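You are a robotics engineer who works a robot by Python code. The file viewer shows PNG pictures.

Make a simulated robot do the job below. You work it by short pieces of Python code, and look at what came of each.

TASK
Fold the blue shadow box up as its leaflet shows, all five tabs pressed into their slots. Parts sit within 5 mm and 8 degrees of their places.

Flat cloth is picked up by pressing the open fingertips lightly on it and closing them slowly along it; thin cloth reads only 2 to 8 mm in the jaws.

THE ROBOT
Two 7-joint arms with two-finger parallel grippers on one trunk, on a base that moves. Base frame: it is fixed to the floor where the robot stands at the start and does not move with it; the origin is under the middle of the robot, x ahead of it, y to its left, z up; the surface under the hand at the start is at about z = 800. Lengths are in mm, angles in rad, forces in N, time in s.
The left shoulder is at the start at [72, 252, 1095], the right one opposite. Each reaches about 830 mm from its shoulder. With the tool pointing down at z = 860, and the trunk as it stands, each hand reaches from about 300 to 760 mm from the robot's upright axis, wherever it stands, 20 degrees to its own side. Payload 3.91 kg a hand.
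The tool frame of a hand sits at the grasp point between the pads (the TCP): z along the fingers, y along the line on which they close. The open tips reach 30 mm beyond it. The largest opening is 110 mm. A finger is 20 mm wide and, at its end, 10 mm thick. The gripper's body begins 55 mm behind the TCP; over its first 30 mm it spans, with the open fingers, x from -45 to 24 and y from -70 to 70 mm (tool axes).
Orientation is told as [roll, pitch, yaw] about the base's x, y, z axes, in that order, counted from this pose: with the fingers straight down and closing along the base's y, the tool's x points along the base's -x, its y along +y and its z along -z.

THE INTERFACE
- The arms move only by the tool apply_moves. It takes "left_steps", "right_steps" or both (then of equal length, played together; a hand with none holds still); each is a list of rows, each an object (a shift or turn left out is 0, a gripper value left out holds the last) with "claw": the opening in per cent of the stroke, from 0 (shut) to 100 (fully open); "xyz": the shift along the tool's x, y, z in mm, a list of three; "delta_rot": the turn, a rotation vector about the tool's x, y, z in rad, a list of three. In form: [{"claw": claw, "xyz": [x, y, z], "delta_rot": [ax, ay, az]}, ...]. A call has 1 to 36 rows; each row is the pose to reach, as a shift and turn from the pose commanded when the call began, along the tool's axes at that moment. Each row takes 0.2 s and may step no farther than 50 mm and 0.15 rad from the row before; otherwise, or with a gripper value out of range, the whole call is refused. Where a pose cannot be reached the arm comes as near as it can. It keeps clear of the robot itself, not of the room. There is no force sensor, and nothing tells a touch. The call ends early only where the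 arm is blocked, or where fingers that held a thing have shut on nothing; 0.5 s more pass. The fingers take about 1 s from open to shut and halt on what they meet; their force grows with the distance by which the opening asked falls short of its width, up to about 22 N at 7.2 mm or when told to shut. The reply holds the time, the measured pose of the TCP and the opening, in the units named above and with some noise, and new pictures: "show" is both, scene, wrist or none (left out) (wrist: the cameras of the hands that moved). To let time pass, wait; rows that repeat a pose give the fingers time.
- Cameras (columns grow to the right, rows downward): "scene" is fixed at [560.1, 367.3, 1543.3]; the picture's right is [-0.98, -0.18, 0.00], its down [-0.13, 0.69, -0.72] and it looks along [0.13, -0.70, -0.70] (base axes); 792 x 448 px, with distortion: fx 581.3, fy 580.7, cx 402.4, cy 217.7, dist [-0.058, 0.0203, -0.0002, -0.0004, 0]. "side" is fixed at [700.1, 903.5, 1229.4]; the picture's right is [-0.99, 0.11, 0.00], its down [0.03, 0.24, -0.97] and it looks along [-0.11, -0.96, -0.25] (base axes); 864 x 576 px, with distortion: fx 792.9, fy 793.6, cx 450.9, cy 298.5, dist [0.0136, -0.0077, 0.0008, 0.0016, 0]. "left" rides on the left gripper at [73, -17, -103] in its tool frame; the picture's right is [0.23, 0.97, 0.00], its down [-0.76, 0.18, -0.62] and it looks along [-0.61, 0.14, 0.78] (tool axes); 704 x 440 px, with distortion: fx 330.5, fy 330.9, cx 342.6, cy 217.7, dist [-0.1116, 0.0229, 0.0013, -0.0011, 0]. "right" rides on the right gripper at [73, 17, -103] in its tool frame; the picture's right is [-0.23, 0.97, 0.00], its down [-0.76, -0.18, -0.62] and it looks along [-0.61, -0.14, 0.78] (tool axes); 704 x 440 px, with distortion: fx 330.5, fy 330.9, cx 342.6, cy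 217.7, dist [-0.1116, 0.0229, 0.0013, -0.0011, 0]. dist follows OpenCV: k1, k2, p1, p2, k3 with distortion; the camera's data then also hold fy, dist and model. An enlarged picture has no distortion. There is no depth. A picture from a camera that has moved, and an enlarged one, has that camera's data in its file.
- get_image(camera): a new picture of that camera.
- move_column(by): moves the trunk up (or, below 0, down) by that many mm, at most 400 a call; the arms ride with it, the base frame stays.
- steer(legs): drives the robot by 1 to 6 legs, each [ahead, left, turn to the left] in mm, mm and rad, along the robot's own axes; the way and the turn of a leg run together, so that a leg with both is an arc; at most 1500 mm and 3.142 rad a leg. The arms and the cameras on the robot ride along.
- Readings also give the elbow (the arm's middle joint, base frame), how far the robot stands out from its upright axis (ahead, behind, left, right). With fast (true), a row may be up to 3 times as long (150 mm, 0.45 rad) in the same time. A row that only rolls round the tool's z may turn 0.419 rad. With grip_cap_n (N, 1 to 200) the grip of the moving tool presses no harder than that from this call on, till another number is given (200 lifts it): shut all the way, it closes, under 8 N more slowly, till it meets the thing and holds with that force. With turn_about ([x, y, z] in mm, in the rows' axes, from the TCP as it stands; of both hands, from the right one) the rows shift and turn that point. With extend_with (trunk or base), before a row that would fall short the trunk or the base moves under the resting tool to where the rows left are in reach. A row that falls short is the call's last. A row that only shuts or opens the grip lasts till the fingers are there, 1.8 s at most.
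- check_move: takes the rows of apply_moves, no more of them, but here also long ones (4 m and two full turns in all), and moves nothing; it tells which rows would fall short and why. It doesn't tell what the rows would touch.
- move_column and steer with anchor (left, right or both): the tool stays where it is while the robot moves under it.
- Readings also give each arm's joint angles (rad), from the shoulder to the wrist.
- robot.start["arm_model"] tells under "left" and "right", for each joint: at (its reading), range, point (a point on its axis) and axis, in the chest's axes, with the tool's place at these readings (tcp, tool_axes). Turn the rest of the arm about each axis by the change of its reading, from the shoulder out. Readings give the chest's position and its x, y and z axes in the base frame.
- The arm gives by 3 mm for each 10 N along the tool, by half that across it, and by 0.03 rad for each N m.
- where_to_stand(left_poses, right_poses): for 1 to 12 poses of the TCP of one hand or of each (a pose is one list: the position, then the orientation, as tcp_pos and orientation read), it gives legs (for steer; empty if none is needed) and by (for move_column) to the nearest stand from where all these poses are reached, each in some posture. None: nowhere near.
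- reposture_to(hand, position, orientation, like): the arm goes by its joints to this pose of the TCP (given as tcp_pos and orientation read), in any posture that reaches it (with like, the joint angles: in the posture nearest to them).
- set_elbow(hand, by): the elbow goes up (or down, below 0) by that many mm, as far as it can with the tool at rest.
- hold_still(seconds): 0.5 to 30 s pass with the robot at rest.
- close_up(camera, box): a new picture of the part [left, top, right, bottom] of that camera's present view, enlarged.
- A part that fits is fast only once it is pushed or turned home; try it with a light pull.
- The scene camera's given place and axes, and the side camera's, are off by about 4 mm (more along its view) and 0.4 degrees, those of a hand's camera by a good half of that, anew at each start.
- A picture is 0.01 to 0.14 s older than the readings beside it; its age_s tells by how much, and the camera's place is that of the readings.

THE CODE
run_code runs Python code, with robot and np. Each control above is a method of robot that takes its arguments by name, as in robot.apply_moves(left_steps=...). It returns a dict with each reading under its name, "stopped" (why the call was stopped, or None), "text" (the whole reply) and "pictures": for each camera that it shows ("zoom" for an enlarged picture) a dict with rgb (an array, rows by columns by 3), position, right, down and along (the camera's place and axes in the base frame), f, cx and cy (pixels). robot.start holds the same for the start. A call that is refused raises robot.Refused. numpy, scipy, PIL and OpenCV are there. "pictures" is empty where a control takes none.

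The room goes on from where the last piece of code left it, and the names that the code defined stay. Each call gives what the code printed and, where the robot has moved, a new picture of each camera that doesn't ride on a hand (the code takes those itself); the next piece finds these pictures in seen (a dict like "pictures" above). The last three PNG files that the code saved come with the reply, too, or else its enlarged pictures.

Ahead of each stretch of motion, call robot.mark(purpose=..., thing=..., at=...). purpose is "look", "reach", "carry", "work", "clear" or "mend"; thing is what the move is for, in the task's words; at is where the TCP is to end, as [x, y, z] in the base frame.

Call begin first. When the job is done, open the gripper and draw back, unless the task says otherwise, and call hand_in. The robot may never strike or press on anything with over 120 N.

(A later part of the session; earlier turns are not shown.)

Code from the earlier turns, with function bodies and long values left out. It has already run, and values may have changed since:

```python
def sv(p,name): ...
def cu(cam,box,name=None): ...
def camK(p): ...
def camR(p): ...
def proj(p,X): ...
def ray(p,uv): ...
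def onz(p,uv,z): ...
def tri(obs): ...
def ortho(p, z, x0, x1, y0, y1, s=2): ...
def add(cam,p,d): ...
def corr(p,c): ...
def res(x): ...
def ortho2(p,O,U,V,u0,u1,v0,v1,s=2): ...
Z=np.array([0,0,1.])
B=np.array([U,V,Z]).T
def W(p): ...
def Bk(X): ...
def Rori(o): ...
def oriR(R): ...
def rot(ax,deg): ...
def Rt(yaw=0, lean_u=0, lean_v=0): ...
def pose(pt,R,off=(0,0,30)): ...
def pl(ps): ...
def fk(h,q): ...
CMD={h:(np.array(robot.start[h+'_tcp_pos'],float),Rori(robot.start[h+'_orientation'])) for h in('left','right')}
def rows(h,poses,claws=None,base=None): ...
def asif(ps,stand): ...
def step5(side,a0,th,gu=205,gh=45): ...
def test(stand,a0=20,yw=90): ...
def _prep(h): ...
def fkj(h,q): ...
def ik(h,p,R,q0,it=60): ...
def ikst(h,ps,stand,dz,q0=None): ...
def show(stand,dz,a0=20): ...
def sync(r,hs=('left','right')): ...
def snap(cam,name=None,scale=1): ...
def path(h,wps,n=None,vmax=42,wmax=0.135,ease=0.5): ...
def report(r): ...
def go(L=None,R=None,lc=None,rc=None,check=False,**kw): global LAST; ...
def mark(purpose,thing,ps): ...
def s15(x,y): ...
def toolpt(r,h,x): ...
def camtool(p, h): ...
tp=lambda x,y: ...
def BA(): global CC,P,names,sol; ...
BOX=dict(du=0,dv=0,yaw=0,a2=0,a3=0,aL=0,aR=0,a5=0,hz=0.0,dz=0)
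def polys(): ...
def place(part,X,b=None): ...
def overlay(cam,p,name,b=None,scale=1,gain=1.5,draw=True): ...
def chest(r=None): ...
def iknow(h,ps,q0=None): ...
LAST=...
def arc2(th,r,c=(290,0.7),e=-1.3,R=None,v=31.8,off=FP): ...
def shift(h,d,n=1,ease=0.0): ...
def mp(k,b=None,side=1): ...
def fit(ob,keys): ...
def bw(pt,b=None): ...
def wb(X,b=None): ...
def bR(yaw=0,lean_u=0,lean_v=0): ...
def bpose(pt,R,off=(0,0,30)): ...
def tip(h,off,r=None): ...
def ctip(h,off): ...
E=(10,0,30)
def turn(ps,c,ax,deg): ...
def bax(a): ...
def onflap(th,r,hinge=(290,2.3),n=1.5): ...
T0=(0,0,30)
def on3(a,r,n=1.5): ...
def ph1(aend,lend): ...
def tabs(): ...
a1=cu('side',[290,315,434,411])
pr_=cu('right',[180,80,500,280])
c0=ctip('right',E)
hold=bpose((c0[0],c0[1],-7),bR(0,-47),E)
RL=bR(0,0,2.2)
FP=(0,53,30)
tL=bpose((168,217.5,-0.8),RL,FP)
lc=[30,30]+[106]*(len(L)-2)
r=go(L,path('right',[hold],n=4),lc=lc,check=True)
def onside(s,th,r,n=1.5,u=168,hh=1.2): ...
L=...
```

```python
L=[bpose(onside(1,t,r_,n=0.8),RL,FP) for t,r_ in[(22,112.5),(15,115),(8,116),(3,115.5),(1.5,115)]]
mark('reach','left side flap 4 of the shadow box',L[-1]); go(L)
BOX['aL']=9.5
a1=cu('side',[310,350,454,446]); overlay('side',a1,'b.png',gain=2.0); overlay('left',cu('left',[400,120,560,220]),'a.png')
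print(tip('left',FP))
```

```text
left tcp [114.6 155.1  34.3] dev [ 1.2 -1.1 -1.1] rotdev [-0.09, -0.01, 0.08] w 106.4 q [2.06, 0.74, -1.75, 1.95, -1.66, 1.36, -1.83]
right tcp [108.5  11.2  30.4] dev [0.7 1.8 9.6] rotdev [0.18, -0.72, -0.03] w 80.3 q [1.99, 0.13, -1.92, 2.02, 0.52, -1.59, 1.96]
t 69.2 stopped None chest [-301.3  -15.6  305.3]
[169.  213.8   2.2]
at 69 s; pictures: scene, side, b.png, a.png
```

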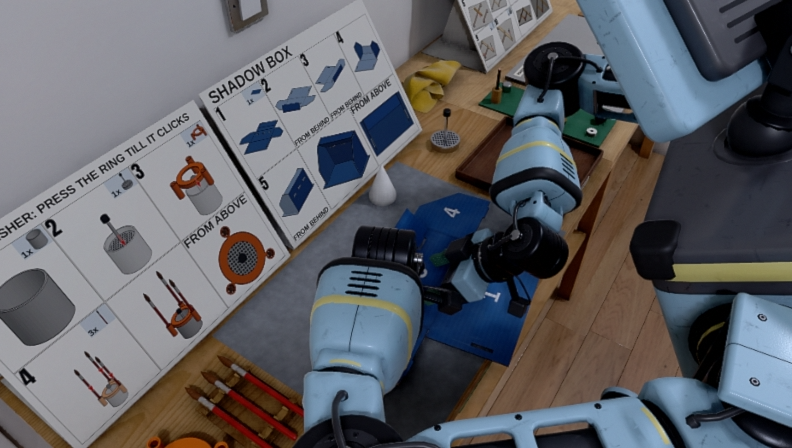

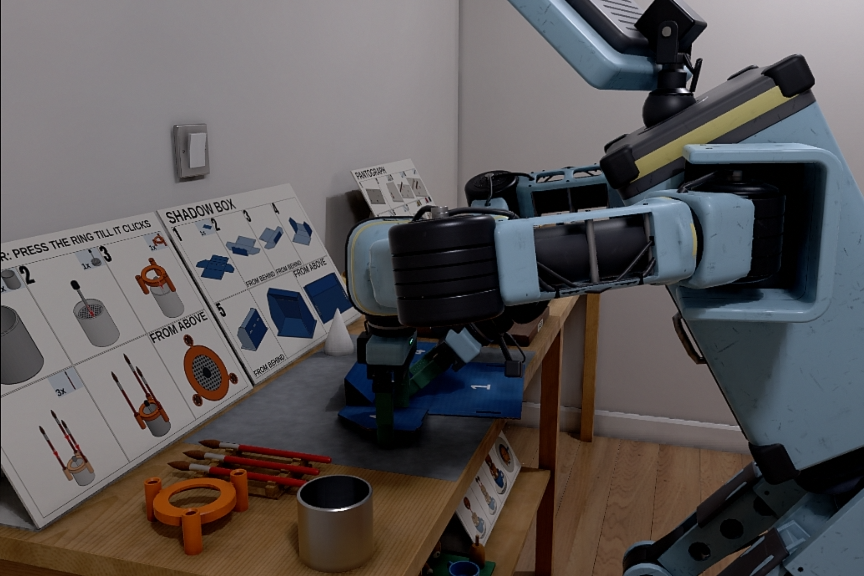

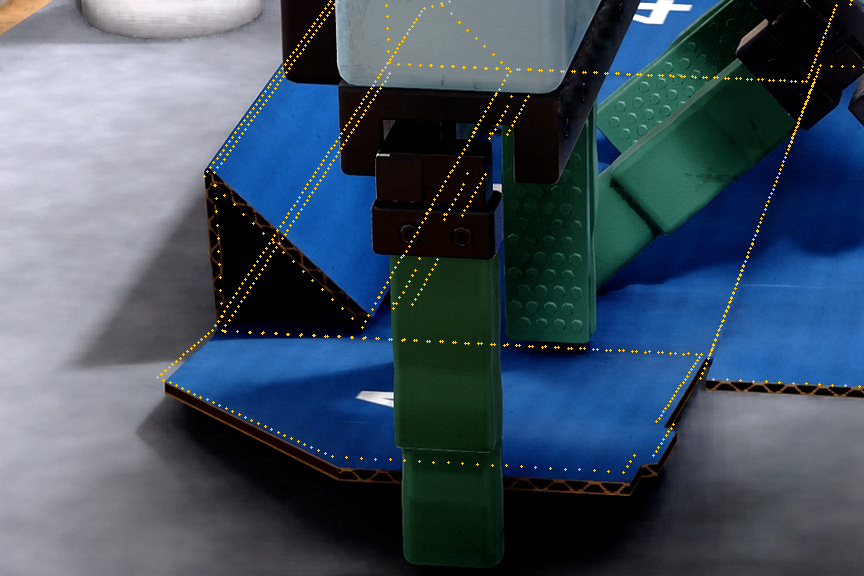

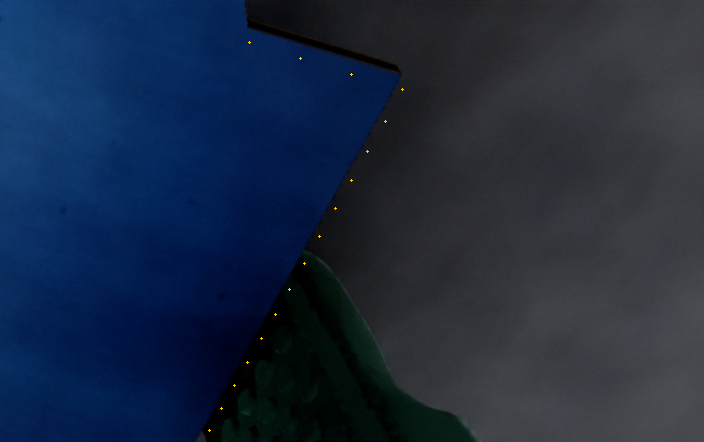

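```python
BOX['aL']=8.5
def s5(side,a0,th,gu=185,gh=50,fw=0.0,b=None):
    b=dict(b or BOX); k=fw
    b['du']*=1-k; b['dv']*=1-k; b['yaw']*=1-k
    pt=np.array([130,0,1.2])+rot([0,1,0],-th)@np.array([gu-130,100*side,gh-1.2])
    return pose(bw(pt,b),rot([0,0,1],b['yaw'])@Rt(0,a0-th))
for a0 in(25,32,38):
  for f in(0,1):
    Lp_=[bpose((168,200,50),RL,FP),bpose((168,100,100),bR(0,0),T0),s5(1,a0,0),s5(1,a0,0),s5(1,a0,0),s5(1,a0,0),s5(1,a0,0)]+[s5(1,a0,t,fw=f*min(1,t/70)) for t in range(10,91,10)]
    Rp_=[CMD['right']]*3+[bpose((165,-60,50),bR(0,-30),T0),bpose((168,-162,2),bR(0,0),T0),bpose((168,-100,100),bR(0,0),T0),s5(-1,a0,0)]+[s5(-1,a0,t,fw=f*min(1,t/70)) for t in range(10,91,10)]
    print(a0,f,end=' '); go(Lp_,Rp_,check=True)
    for h,ps in(('left',Lp_),('right',Rp_)): print('   ',h,[iknow(h,ps[i])[0].round(2).tolist() for i in(6,-1)])
```

```text
25 0 16 rows: left hand would fall short: row 15, 16 (row 15: joint 4 at its end (1 is at the shoulder); short by 19.0 mm and 0.175 rad; the last pose is in reach with the trunk moved by 50.0 mm; with extend_with the robot looks for a place from which the rows are in reach)
right hand would fall short: row 15, 16 (row 15: joint 4 at its end (1 is at the shoulder); short by 18.0 mm and 0.175 rad; the last pose is in reach with the trunk moved by 50.0 mm; with extend_with the robot looks for a place from which the rows are in reach)
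    left [[2.1, 0.4, -1.72, 1.38, -1.16, 1.64, -2.09], [2.43, -0.23, -2.44, 2.51, -2.41, 1.91, -0.13]]
    right [[2.08, 0.27, -1.69, 1.23, 1.93, -1.73, 0.88], [0.54, 0.35, -0.94, 2.51, -0.63, -1.5, 0.74]]
25 1 16 rows: every row is in reach
    left [[2.1, 0.4, -1.72, 1.38, -1.16, 1.64, -2.09], [2.4, 0.07, -2.49, 2.5, -2.75, 1.82, -0.44]]
    right [[2.08, 0.27, -1.69, 1.23, 1.93, -1.73, 0.88], [0.64, 0.25, -0.94, 2.44, -0.66, -1.57, 0.77]]
32 0 16 rows: left hand would fall short: row 15, 16 (row 15: joint 4 at its end (1 is at the shoulder); short by 10.0 mm and 0.087 rad; the last pose is in reach with the trunk moved by 50.0 mm; with extend_with the robot looks for a place from which the rows are in reach)
right hand would fall short: row 15, 16 (row 15: joint 4 at its end (1 is at the shoulder); short by 9.0 mm and 0.087 rad; the last pose is in reach with the trunk moved by 50.0 mm; with extend_with the robot looks for a place from which the rows are in reach)
    left [[2.09, 0.35, -1.75, 1.25, -1.06, 1.72, -2.17], [2.44, -0.08, -2.36, 2.51, -2.42, 1.82, -0.28]]
    right [[2.06, 0.2, -1.71, 1.06, 2.01, -1.82, 0.8], [0.93, 0.48, -1.16, 2.51, -0.37, -1.83, 1.01]]
32 1 16 rows: every row is in reach
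    left [[2.09, 0.35, -1.75, 1.25, -1.06, 1.72, -2.17], [2.33, 0.28, -2.32, 2.51, -2.74, 1.75, -0.71]]
    right [[2.06, 0.2, -1.71, 1.06, 2.01, -1.82, 0.8], [1.34, 0.47, -1.43, 2.45, -0.15, -1.96, 1.39]]
38 0 16 rows: left hand would fall short: row 15, 16 (row 15: joint 4 at its end (1 is at the shoulder); short by 4.0 mm and 0.035 rad; the last pose is in reach with the trunk moved by 50.0 mm; with extend_with the robot looks for a place from which the rows are in reach)
right hand would fall short: row 16 (row 16: joint 4 at its end (1 is at the shoulder); short by 20.0 mm and 0.192 rad; the last pose is in reach with the trunk moved by 50.0 mm; with extend_with the robot looks for a place from which the rows are in reach)
    left [[2.07, 0.3, -1.77, 1.12, -0.98, 1.79, -2.23], [2.42, 0.06, -2.27, 2.51, -2.41, 1.75, -0.44]]
    right [[2.04, 0.13, -1.73, 0.9, 2.06, -1.92, 0.73], [1.64, 0.55, -1.67, 2.51, 0.16, -1.94, 1.68]]
38 1 16 rows: every row is in reach
    left [[2.07, 0.3, -1.77, 1.12, -0.98, 1.79, -2.23], [2.25, 0.42, -2.17, 2.51, -2.67, 1.7, -0.9]]
    right [[2.04, 0.13, -1.73, 0.9, 2.06, -1.92, 0.73], [1.83, 0.46, -1.77, 2.45, 0.32, -1.91, 1.87]]
at 69 s; pictures: scene, side
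```

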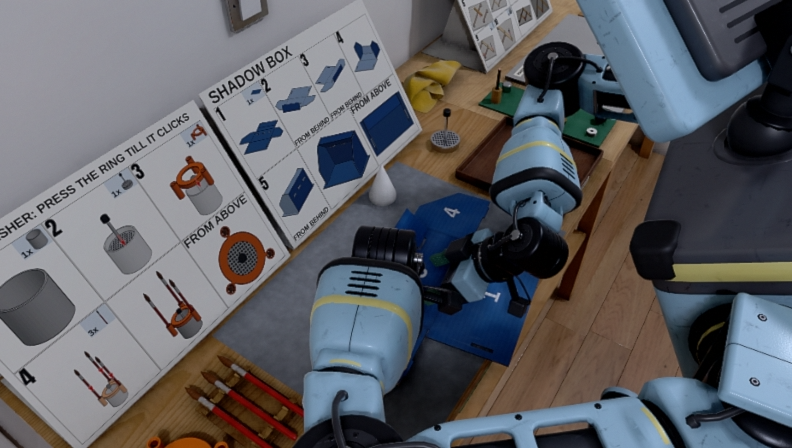

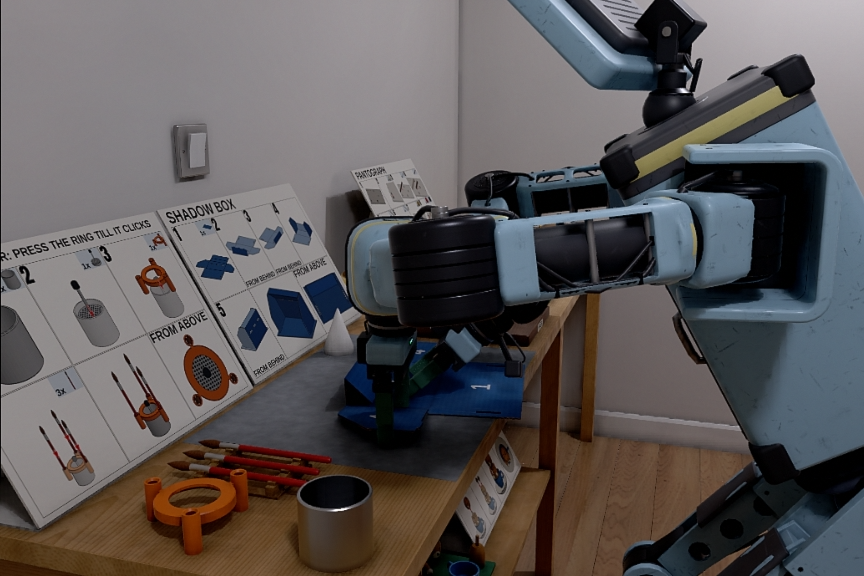

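```python
GU,GH,A0=180,49,38
def sidefold(s,th0,eng,ri=2.7):
    out=[];cl=[]
    for t,rr in[(th0,114.2-ri*.6),(th0+.7,114.2-ri),(th0+4,114.2-ri),(20,114.2-ri),(30,114.2-ri),(41,114.2-ri),(52,114.2-ri),(62,114.2-ri-.5)]:
        out.append(bpose(onside(s,t,rr),bR(0,0,2.2*s),(0,53*s,30-eng))); cl.append(106)
    for t,e,w,ln,u_ in[(70,eng+7,88,3,170),(76,eng+14,68,9,175),(81,eng+22,48,16,182),(85,eng+30,34,23,192),(87,eng+38,24,30,206)]:
        out.append(bpose(onside(s,t,114.2,u=u_),bR(0,ln,0),(0,w/2*s,30-e))); cl.append(w)
    out.append(bpose((GU+1,104*s,GH+10),bR(0,35),(0,12*s,30))); cl.append(24)
    out.append(bpose((GU,104*s,GH),bR(0,A0),(0,12*s,30))); cl.append(24)
    return out,cl
L,lc=sidefold(1,8.5,13.3)
for (p,R),w in zip(L,lc): print(wb(p+R@np.array([0,w/2,30.])),end=' ')
r=go(L,lc=lc,check=True)
if 'short' not in r['text']:
    mark('work','left side flap 4 of the shadow box',L[-1]); go(L,lc=lc)
    BOX['aL']=87
    a1=cu('side',[290,290,506,434]); overlay('side',a1,'b.png',gain=2.0); overlay('left',snap('left'),'a.png',scale=1.5); overlay('right',snap('right'),'c.png',scale=1.5)
```

```text
[168.  211.1   3.1] [168.  209.8   4.3] [168.  208.7  10.6] [168.  204.8  24.6] [168.  196.8  42.4] [168.  184.6  59.9] [168.  169.3  74.8] [168.  152.9  85.2] [168.9 140.5  87.7] [170.7 129.1  84.7] [172.3 119.3  79.8] [175.1 111.4  75. ] [180.3 107.5  70.7] [181. 104.  59.] [180. 104.  49.] 15 rows: every row is in reach
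left tcp [148.8  87.5  72.2] dev [-1.  -0.3 -0.4] rotdev [-0.02, 0.22, 0.19] w 23.9 q [2.01, 0.3, -1.65, 1.14, -1.06, 1.83, -2.17]
right tcp [108.4  11.4  30.4] dev [0.6 2.  9.6] rotdev [0.18, -0.72, -0.03] w 80.3 q [1.99, 0.13, -1.92, 2.02, 0.52, -1.59, 1.96]
t 72.9 stopped None chest [-301.1  -15.4  305. ]
at 73 s; pictures: scene, side, b.png, a.png, c.png
```

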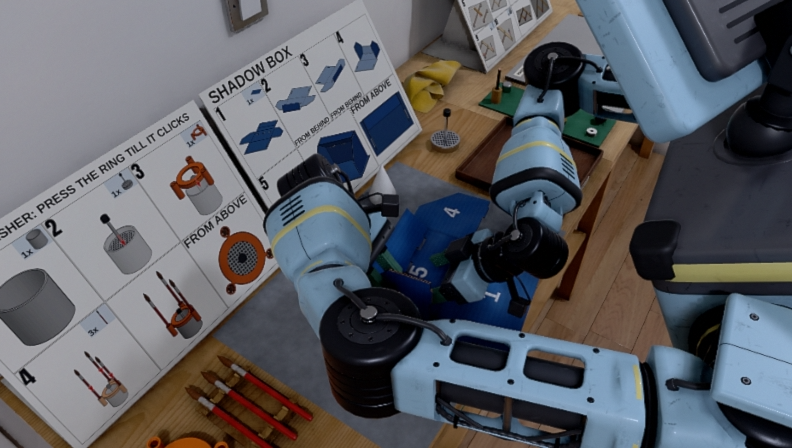

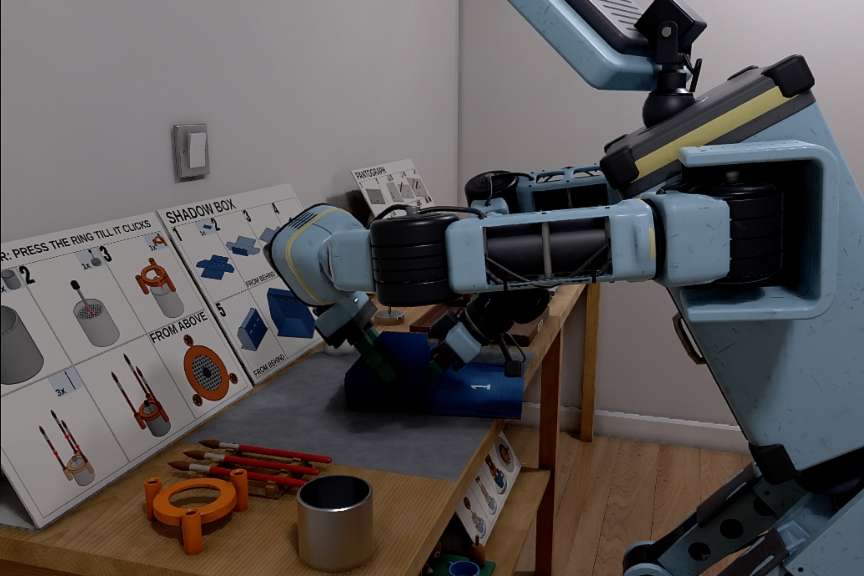

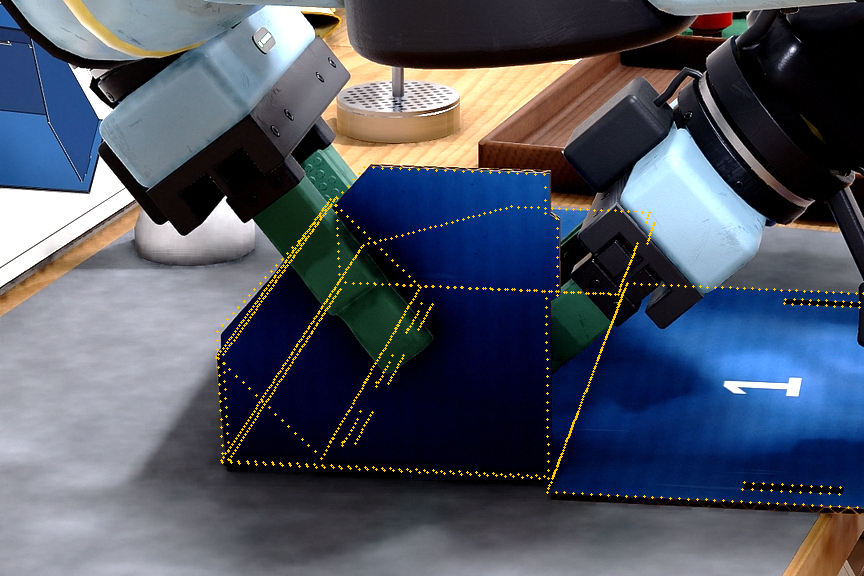

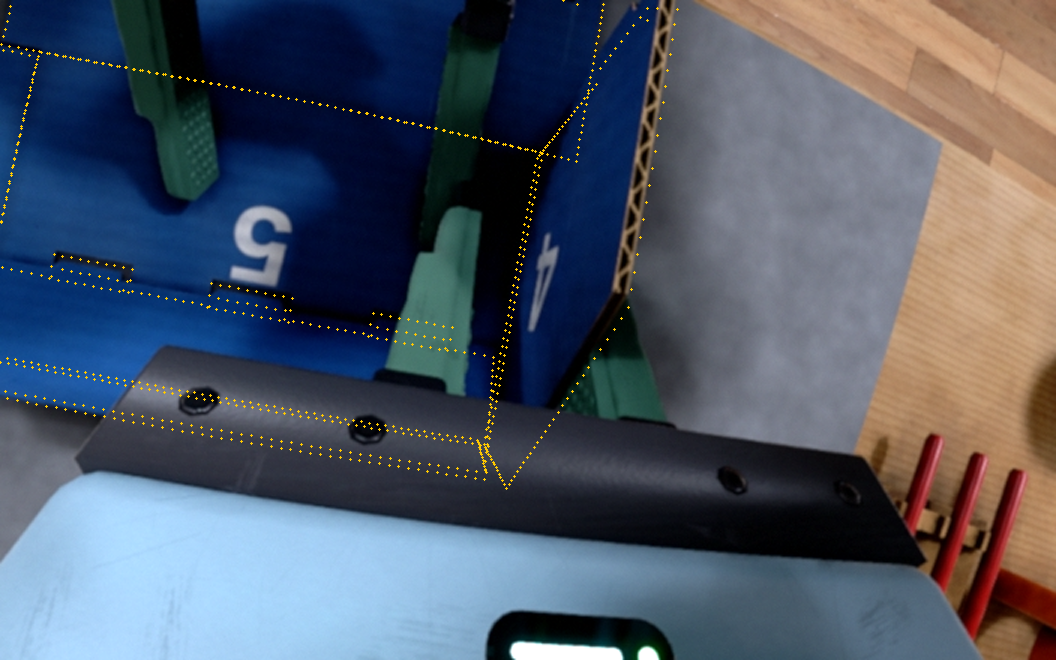

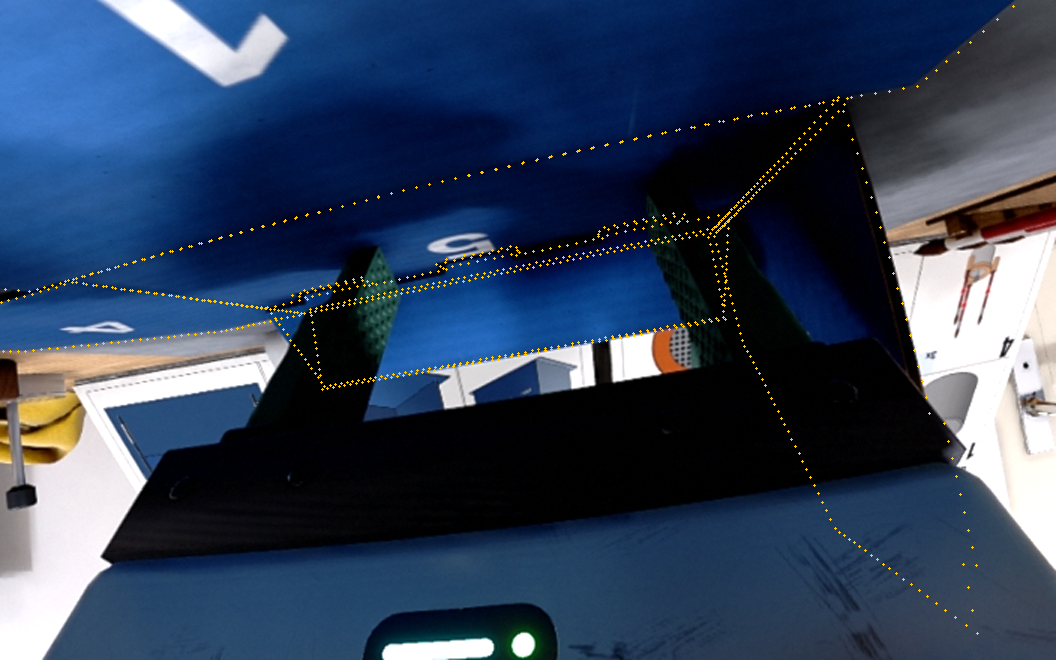

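```python
gL=s5(1,A0,0,GU,GH)
mark('reach','left side flap 4 of the shadow box',gL); go(path('left',[gL],n=2,ease=0)+[gL],lc=[12,0,0])
def holdL(tilt,dn):
    p,R=turn(gL,W(bw((190,100,1.2))),bax([1,0,0]),tilt); return p-Z*dn,R
RR_=bR(0,0,-2.2); FR=(0,-53,30)
tR=bpose((172,-218,-0.8),RR_,FR)
c0=ctip('right',E)
Rr=path('right',[bpose((c0[0]-3,c0[1]-6,16),bR(0,-46),E),bpose((166,-70,45),bR(0,-27),T0),bpose((172,-158,25),bR(0,-3,-2),T0),bpose((172,-218,4),RR_,FR)],ease=0.3)+[tR]
n=len(Rr); L=[holdL(6*np.clip((i-2)/4,0,1),5*np.clip((i+1)/4,0,1)) for i in range(n)]
rc=[80,80,80]+[106]*(n-3)
print([wb(p+R@np.array(E,float)) for p,R in Rr[:4]])
r=go(L,Rr,rc=rc,check=True)
if 'short' not in r['text']:
    mark('reach','right side flap 4 of the shadow box',tR); go(L,Rr,rc=rc)
    BOX['aL']=94
    overlay('left',snap('left'),'a.png',scale=1.5); overlay('right',snap('right'),'b.png',scale=1.5); overlay('right',cu('right',[140,120,300,220]),'c.png')
    print(tip('right',FR))
```

```text
left tcp [148.2  94.   73.7] dev [-0.9 -1.7  1.1] rotdev [-0.19, 0.14, 0.1] w 2.7 q [2.01, 0.32, -1.65, 1.15, -1.06, 1.84, -2.18]
right tcp [108.5  11.1  30.4] dev [0.7 1.7 9.6] rotdev [0.18, -0.72, -0.03] w 80.3 q [1.99, 0.13, -1.92, 2.02, 0.52, -1.59, 1.96]
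t 73.7 stopped None chest [-301.9  -16.7  305.4]
[array([161.9,  11. ,  16.5]), array([158.2,  -7.4,  28.3]), array([156.6, -42.3,  38. ]), array([157.5, -78.7,  40.2])]
9 rows: every row is in reach
left tcp [151.7  88.3  72.9] dev [ 2.  -0.   5.7] rotdev [-1.16, -0.07, 0.26] w 2.9 q [2.01, 0.26, -1.68, 1.09, -1.08, 1.87, -2.14]
right tcp [ 145.1 -170.    35. ] dev [-0.1  1.7  3.8] rotdev [-0.15, 0.16, 0.08] w 106.0 q [2.05, 0.64, -1.73, 1.79, 1.51, -1.37, 1.07]
t 75.8 stopped None chest [-302.   -16.5  306.8]
[ 172.  -216.3    3.1]
at 76 s; pictures: scene, side, a.png, b.png, c.png
```

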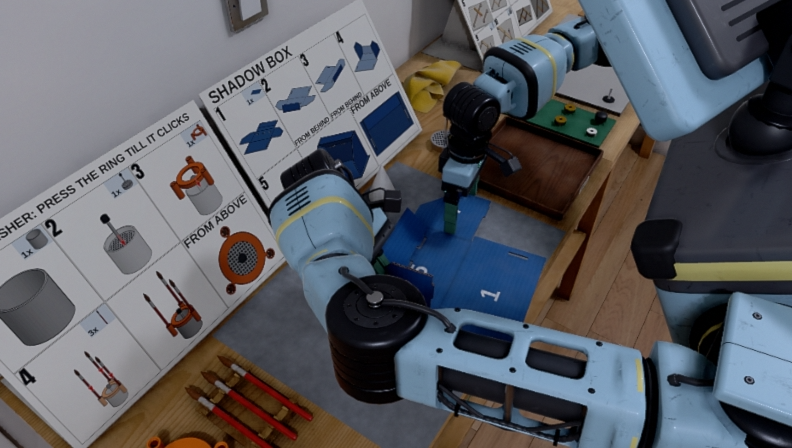

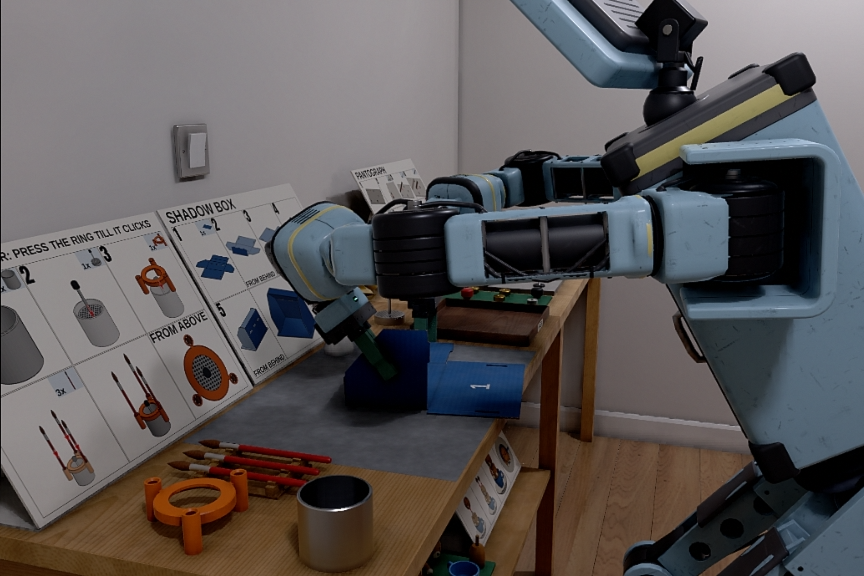

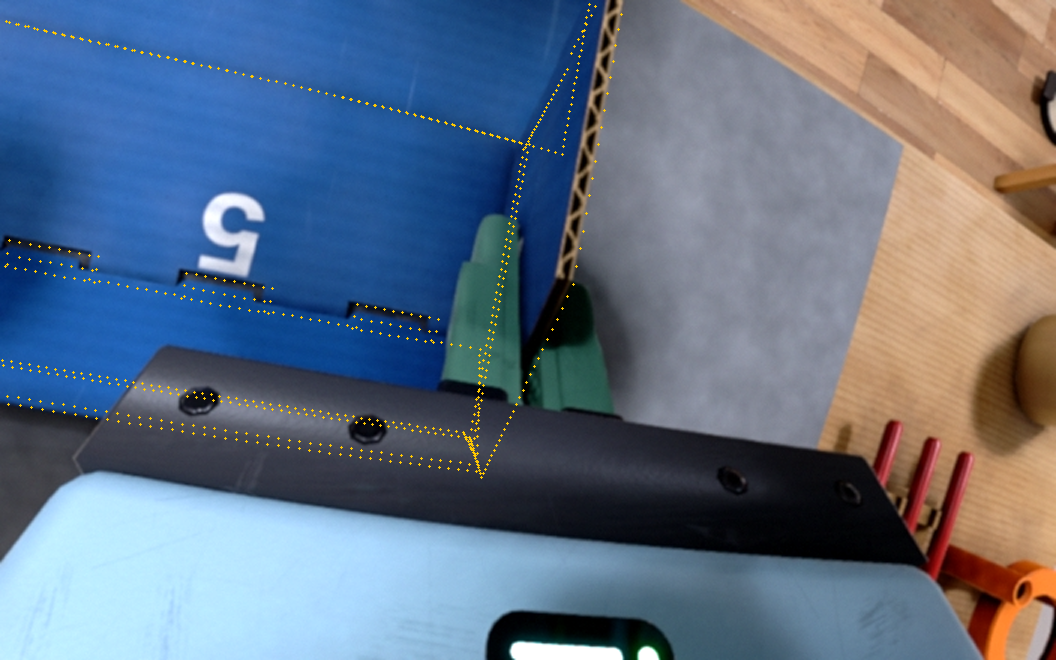

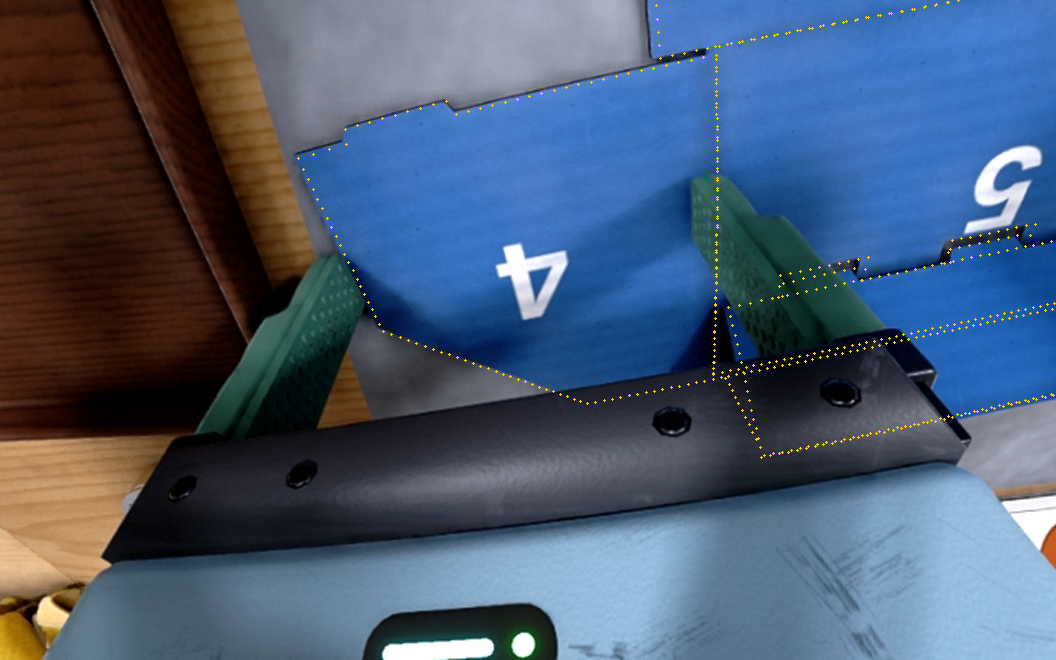

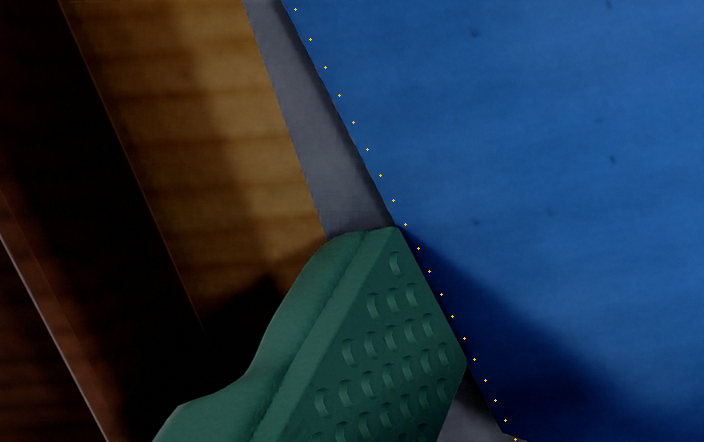

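```python
def now(h):
    t_,R_=camtool(snap(h),h); return t_,R_
t_,R_=now('right'); print(wb(t_+R_@np.array(FR,float)))
pr_=snap('right'); pl_=snap('left')
fit([('right',pr_,{'r1':s15(296,154),'r2':s15(379,329),'r3':s15(585,403),'1r':s15(652,58)}),
     ('left',pl_,{('5',206,46.5):s15(350,301),('5',206,-15.5):s15(180,269),('5',206,-77.5):s15(7,236)})],['du','dv','yaw'])
print(wb(t_+R_@np.array(FR,float)),ctip('right',FR))
RR_=bR(0,0,-2.2)
Rr=[bpose((172,-218.5,2),RR_,FR),bpose((172,-218.5,-1.2),RR_,FR)]
mark('mend','right side flap 4 of the shadow box',Rr[-1]); go(None,Rr)
overlay('right',cu('right',[140,120,300,220]),'c.png'); t_,R_=now('right'); print(tip('right',FR),wb(t_+R_@np.array(FR,float)))
```

```text
[ 172.7 -215.7    3.3]
{'du': -41.55, 'dv': -6.22, 'yaw': 4.91, 'a2': 135.5, 'a3': 88.8, 'aL': 94, 'aR': 0, 'a5': 0, 'hz': 0.0, 'dz': 0}
[-2.  2. -1. -0. -1. -0.  2. -1.  2.  0.  1.  0. -1.  1.]
[ 173.2 -214.1    3.3] [ 172.6 -216.4   -0.8]
left tcp [151.7  88.3  72.9] dev [ 2.  -0.   5.7] rotdev [-1.16, -0.07, 0.26] w 2.9 q [2.01, 0.26, -1.68, 1.1, -1.08, 1.87, -2.14]
right tcp [ 145.8 -174.8   32.4] dev [ 1.  -1.   1.6] rotdev [0.03, 0.06, -0.04] w 106.3 q [2.04, 0.65, -1.73, 1.8, 1.51, -1.36, 1.07]
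t 76.6 stopped None chest [-301.6  -16.6  306.8]
[ 172.8 -219.5    0.4] [ 172.9 -217.9    1.1]
at 77 s; pictures: scene, side, c.png
```

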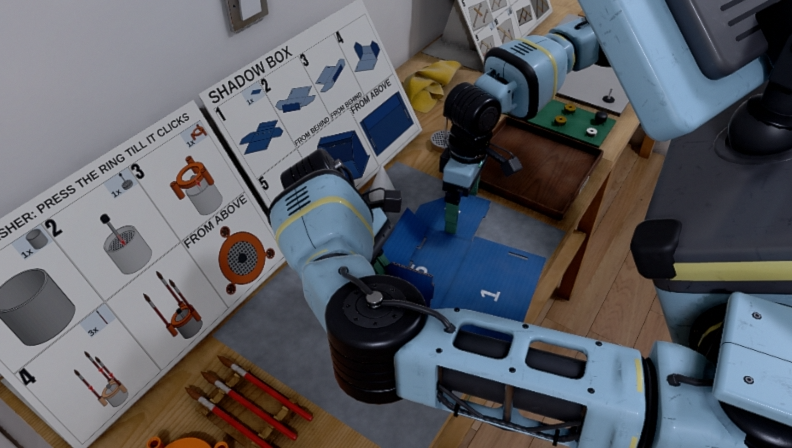

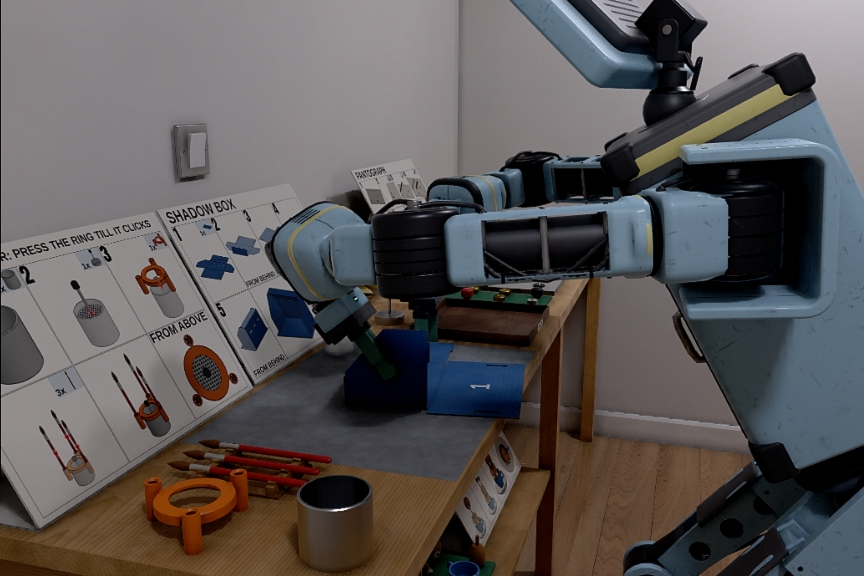

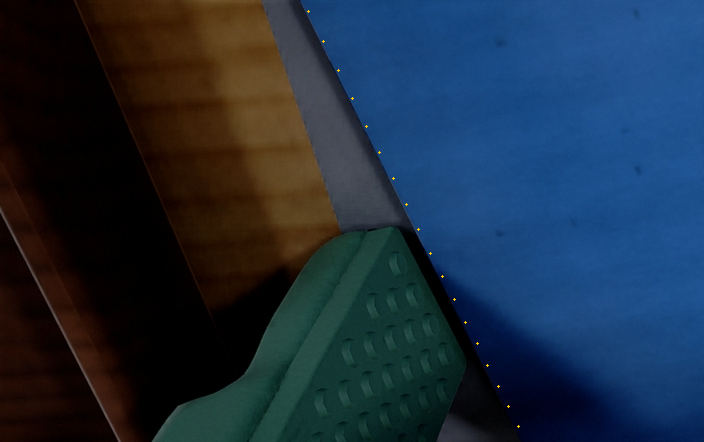

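```python
Rr=[bpose((172,-213.5,-1.2),RR_,FR),bpose((172,-211,-1.0),RR_,FR)]+[bpose(onside(-1,t,r_,n=1.0,u=172),RR_,FR) for t,r_ in[(1.2,111),(4,111),(9,111),(15,111.1),(21,111.2),(26,111.3)]]
mark('work','right side flap 4 of the shadow box',Rr[-1]); go(None,Rr)
BOX['aR']=25
overlay('right',snap('right'),'a.png',scale=1.5); overlay('scene',cu('scene',[380,150,580,300]),'b.png',gain=1.6)
print(tip('right',FR))
```

```text
left tcp [151.8  88.4  72.9] dev [2.1 0.  5.7] rotdev [-1.08, 0.0, 0.13] w 2.7 q [2.01, 0.26, -1.68, 1.09, -1.08, 1.87, -2.14]
right tcp [ 143.3 -159.7   81.7] dev [ 0.1 -3.8  0.6] rotdev [-0.68, 0.29, -0.27] w 107.8 q [2.12, 0.62, -1.69, 1.81, 1.59, -1.44, 1.11]
t 78.5 stopped None chest [-301.7  -16.1  308. ]
[ 171.3 -204.6   50.3]
at 79 s; pictures: scene, side, a.png, b.png
```

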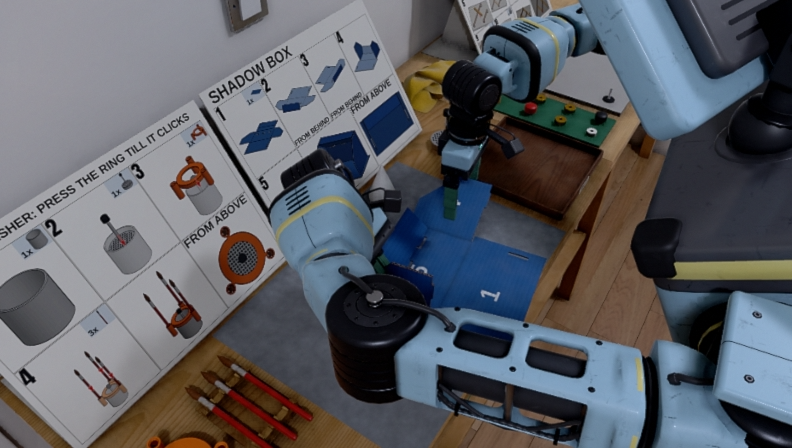

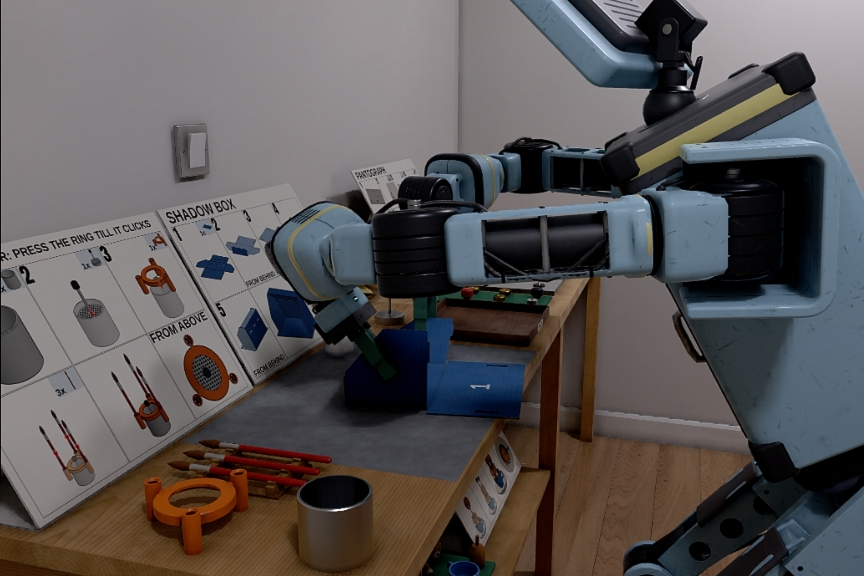

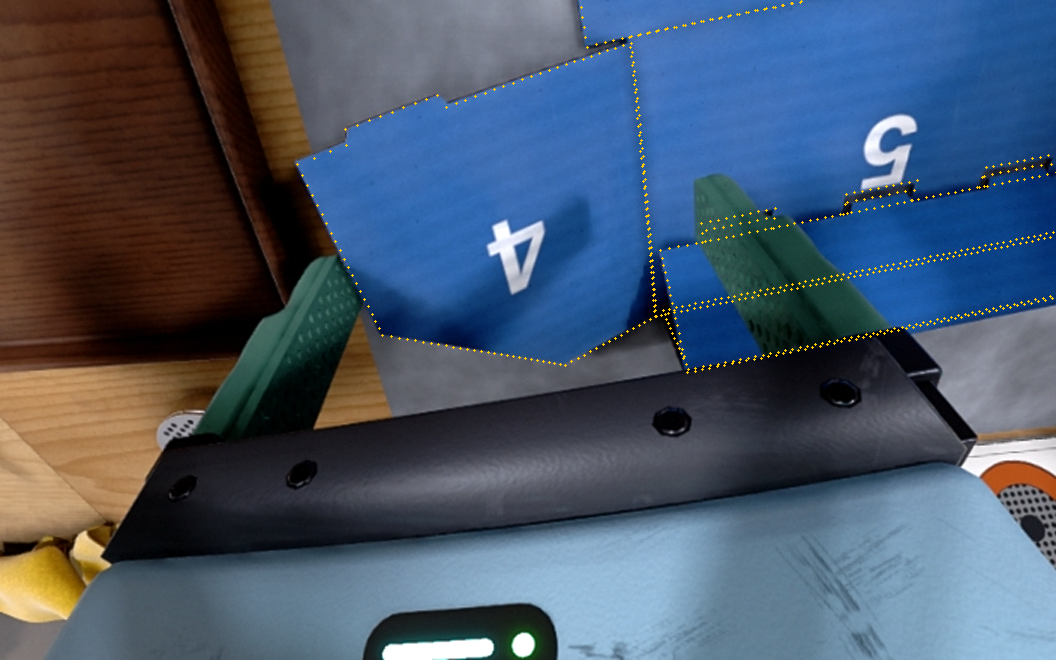

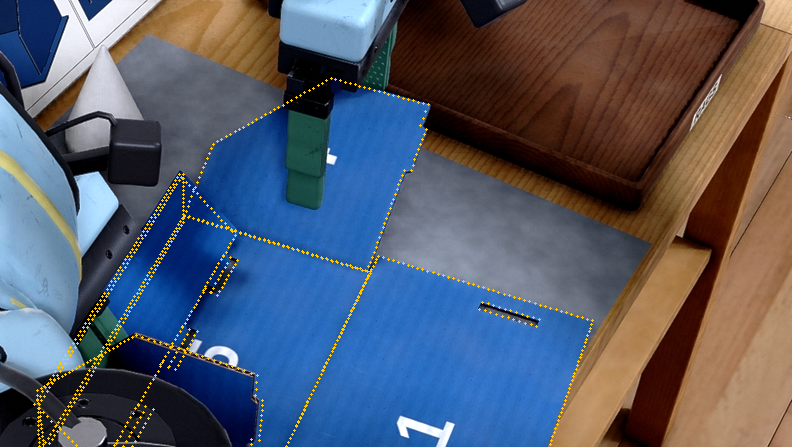

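```python
offR=bax([0,-1.2,0])
Rr=[bpose(onside(-1,t,r_,n=0.8,u=u_),RR_,FR) for t,r_,u_ in[(22,112.5,172),(15,115.5,171),(8,116.5,170),(3,116,169),(1.3,115.5,168)]]
R2,rc=sidefold(-1,8.5,13.3); rc=[106]*len(Rr)+rc
Rr=[(p+offR,R) for p,R in Rr+R2]
r=go(None,Rr,rc=rc,check=True)
if 'short' not in r['text']:
    mark('work','right side flap 4 of the shadow box',Rr[-1]); go(None,Rr,rc=rc)
    BOX['aR']=88
    pr_=snap('right'); overlay('right',pr_,'a.png',scale=1.5); ps_=cu('scene',[360,170,570,330]); overlay('scene',ps_,'b.png',gain=1.6)
```

```text
20 rows: every row is in reach
left tcp [151.8  88.4  72.9] dev [2.  0.1 5.7] rotdev [-1.08, 0.0, 0.13] w 2.7 q [2.02, 0.26, -1.68, 1.1, -1.08, 1.88, -2.14]
right tcp [164.2 -98.2  73. ] dev [-0.7  0.1  0.4] rotdev [-0.36, 0.53, 0.21] w 23.8 q [2.0, 0.13, -1.66, 0.92, 2.0, -1.95, 0.76]
t 83.0 stopped None chest [-300.9  -16.5  306.1]
at 83 s; pictures: scene, side, a.png, b.png
```

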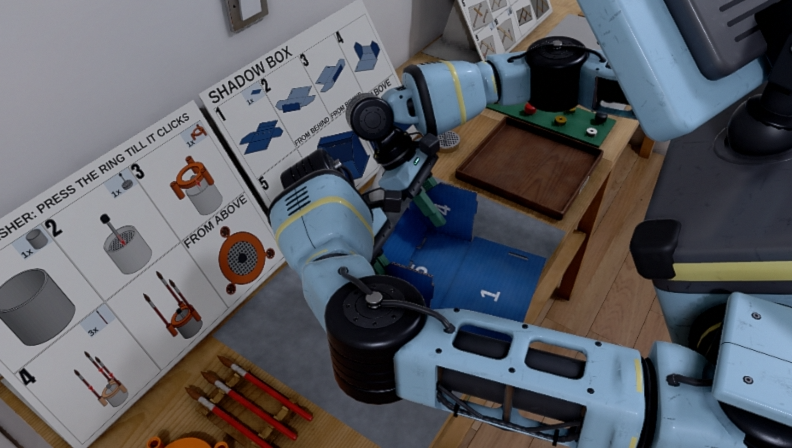

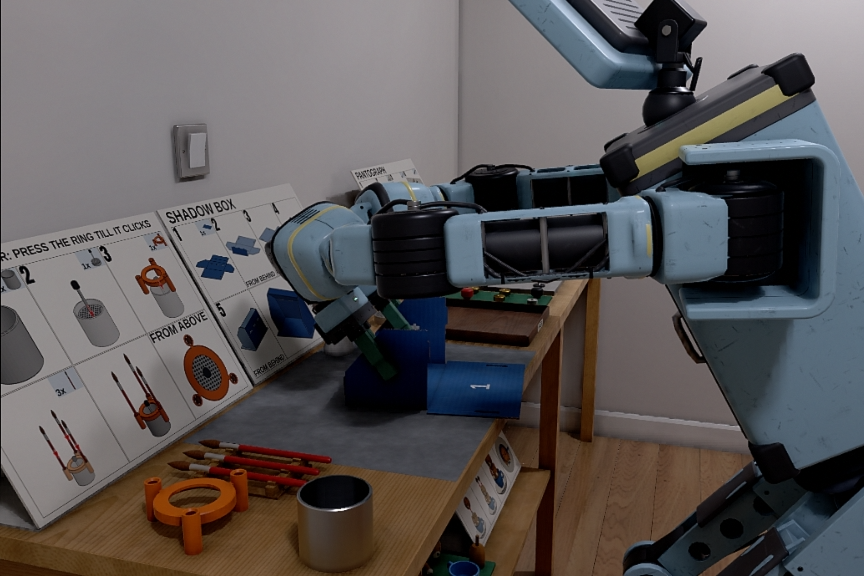

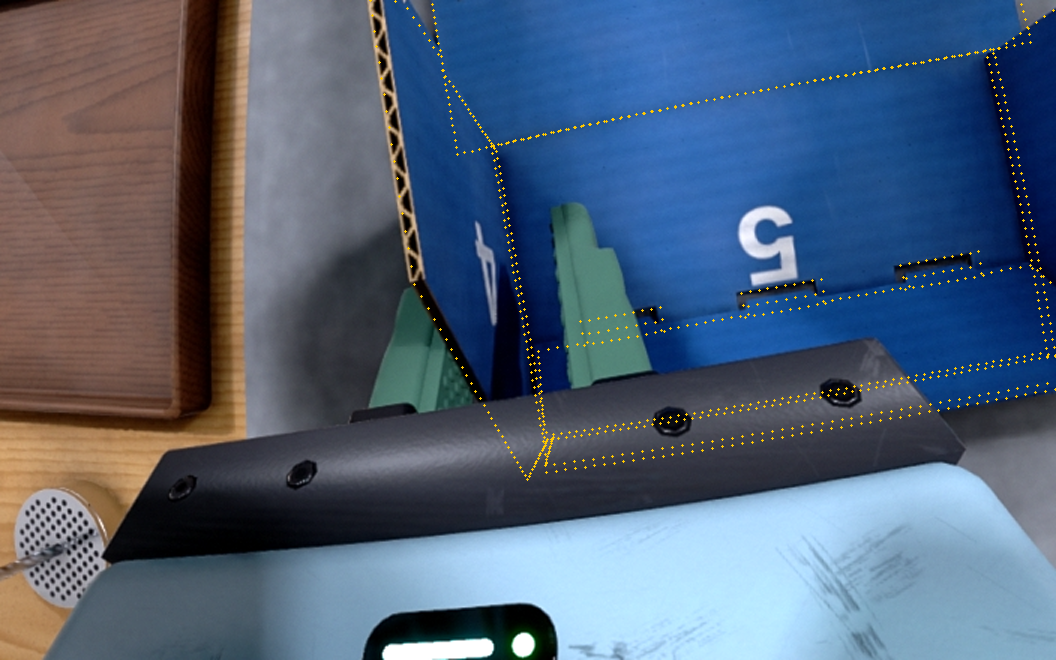

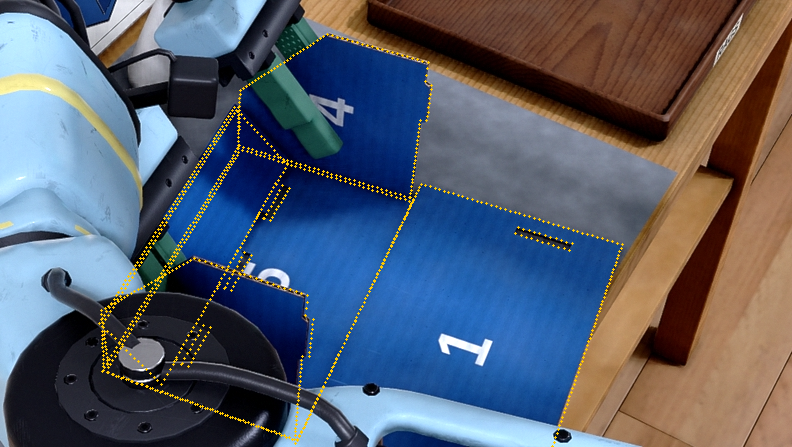

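```python
t_,R_=now('left'); tl=(wb(t_+R_@np.array([0,0,30.]))+tip('left',T0))/2; print(tl, np.hypot(tl[1]-100,tl[2]-1.2)+1.2)
GL=(tl[0],np.hypot(tl[1]-100,tl[2]-1.2)+1.2-0.5)
gL=s5(1,A0,0,*GL); gL=(gL[0]+bax([0,0.9,0]),gL[1])
gR=s5(-1,A0,0,GU,GH); gR=(gR[0]+bax([0,-0.9,0]),gR[1])
mark('reach','right side flap 4 of the shadow box',gR)
go(path('left',[gL],n=3,ease=0)+[gL],path('right',[gR],n=2,ease=0)+[gR,gR],rc=[12,0,0,0])
BOX.update(aL=90,aR=90)
for h in('left','right'):
    t_,R_=now(h); print(tip(h,T0),wb(t_+R_@np.array([0,0,30.])))
pr_=snap('right'); overlay('right',pr_,'a.png',scale=1.5); pl_=snap('left'); overlay('left',pl_,'b.png',scale=1.5)
def s5path(ths,ks,dn=0.6):
    Lp_=[];Rp_=[]
    for th,k in zip(ths,ks):
        for g,o in((gL,Lp_),(gR,Rp_)):
            p,R=turn(g,HC,HAX,th); p,R=turn((p,R),HC,Z,-YAW0*k); o.append((p+k*CARRY-Z*dn,R))
    return Lp_,Rp_
HC=W(bw((130,0,1.3))); HAX=bax([0,-1,0]); YAW0=BOX['yaw']; CARRY=W((145,-8,1.3))-HC; print(B.T@CARRY)
ths=[2,6,12,19,26,33,40,47,54,61,68,74,79,82]; ks=[np.clip(t/74,0,1) for t in ths]; ks=[k*k*(3-2*k) for k in ks]
Lp_,Rp_=s5path(ths+[90,92],ks+[1,1]); go(Lp_,Rp_,check=True)
```

```text
[182.2  95.5  49.1] 49.27693676205895
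left tcp [151.7  94.3  72.1] dev [ 1.3 -0.9 -0.3] rotdev [0.04, 0.11, -0.08] w 2.4 q [2.0, 0.31, -1.65, 1.14, -1.07, 1.84, -2.18]
right tcp [ 166.5 -105.1   72.2] dev [ 1.   0.9 -0.4] rotdev [-0.04, 0.44, 0.02] w 2.1 q [2.03, 0.15, -1.72, 0.93, 2.05, -1.92, 0.74]
t 84.0 stopped None chest [-300.3  -16.6  306.3]
[183.3  99.9  48.5] [182.7  99.3  49.3]
[ 180.9 -100.1   48.7] [ 180.9 -100.4   48.7]
[56.3  3.4  0. ]
16 rows: every row is in reach
at 84 s; pictures: scene, side, a.png, b.png
```

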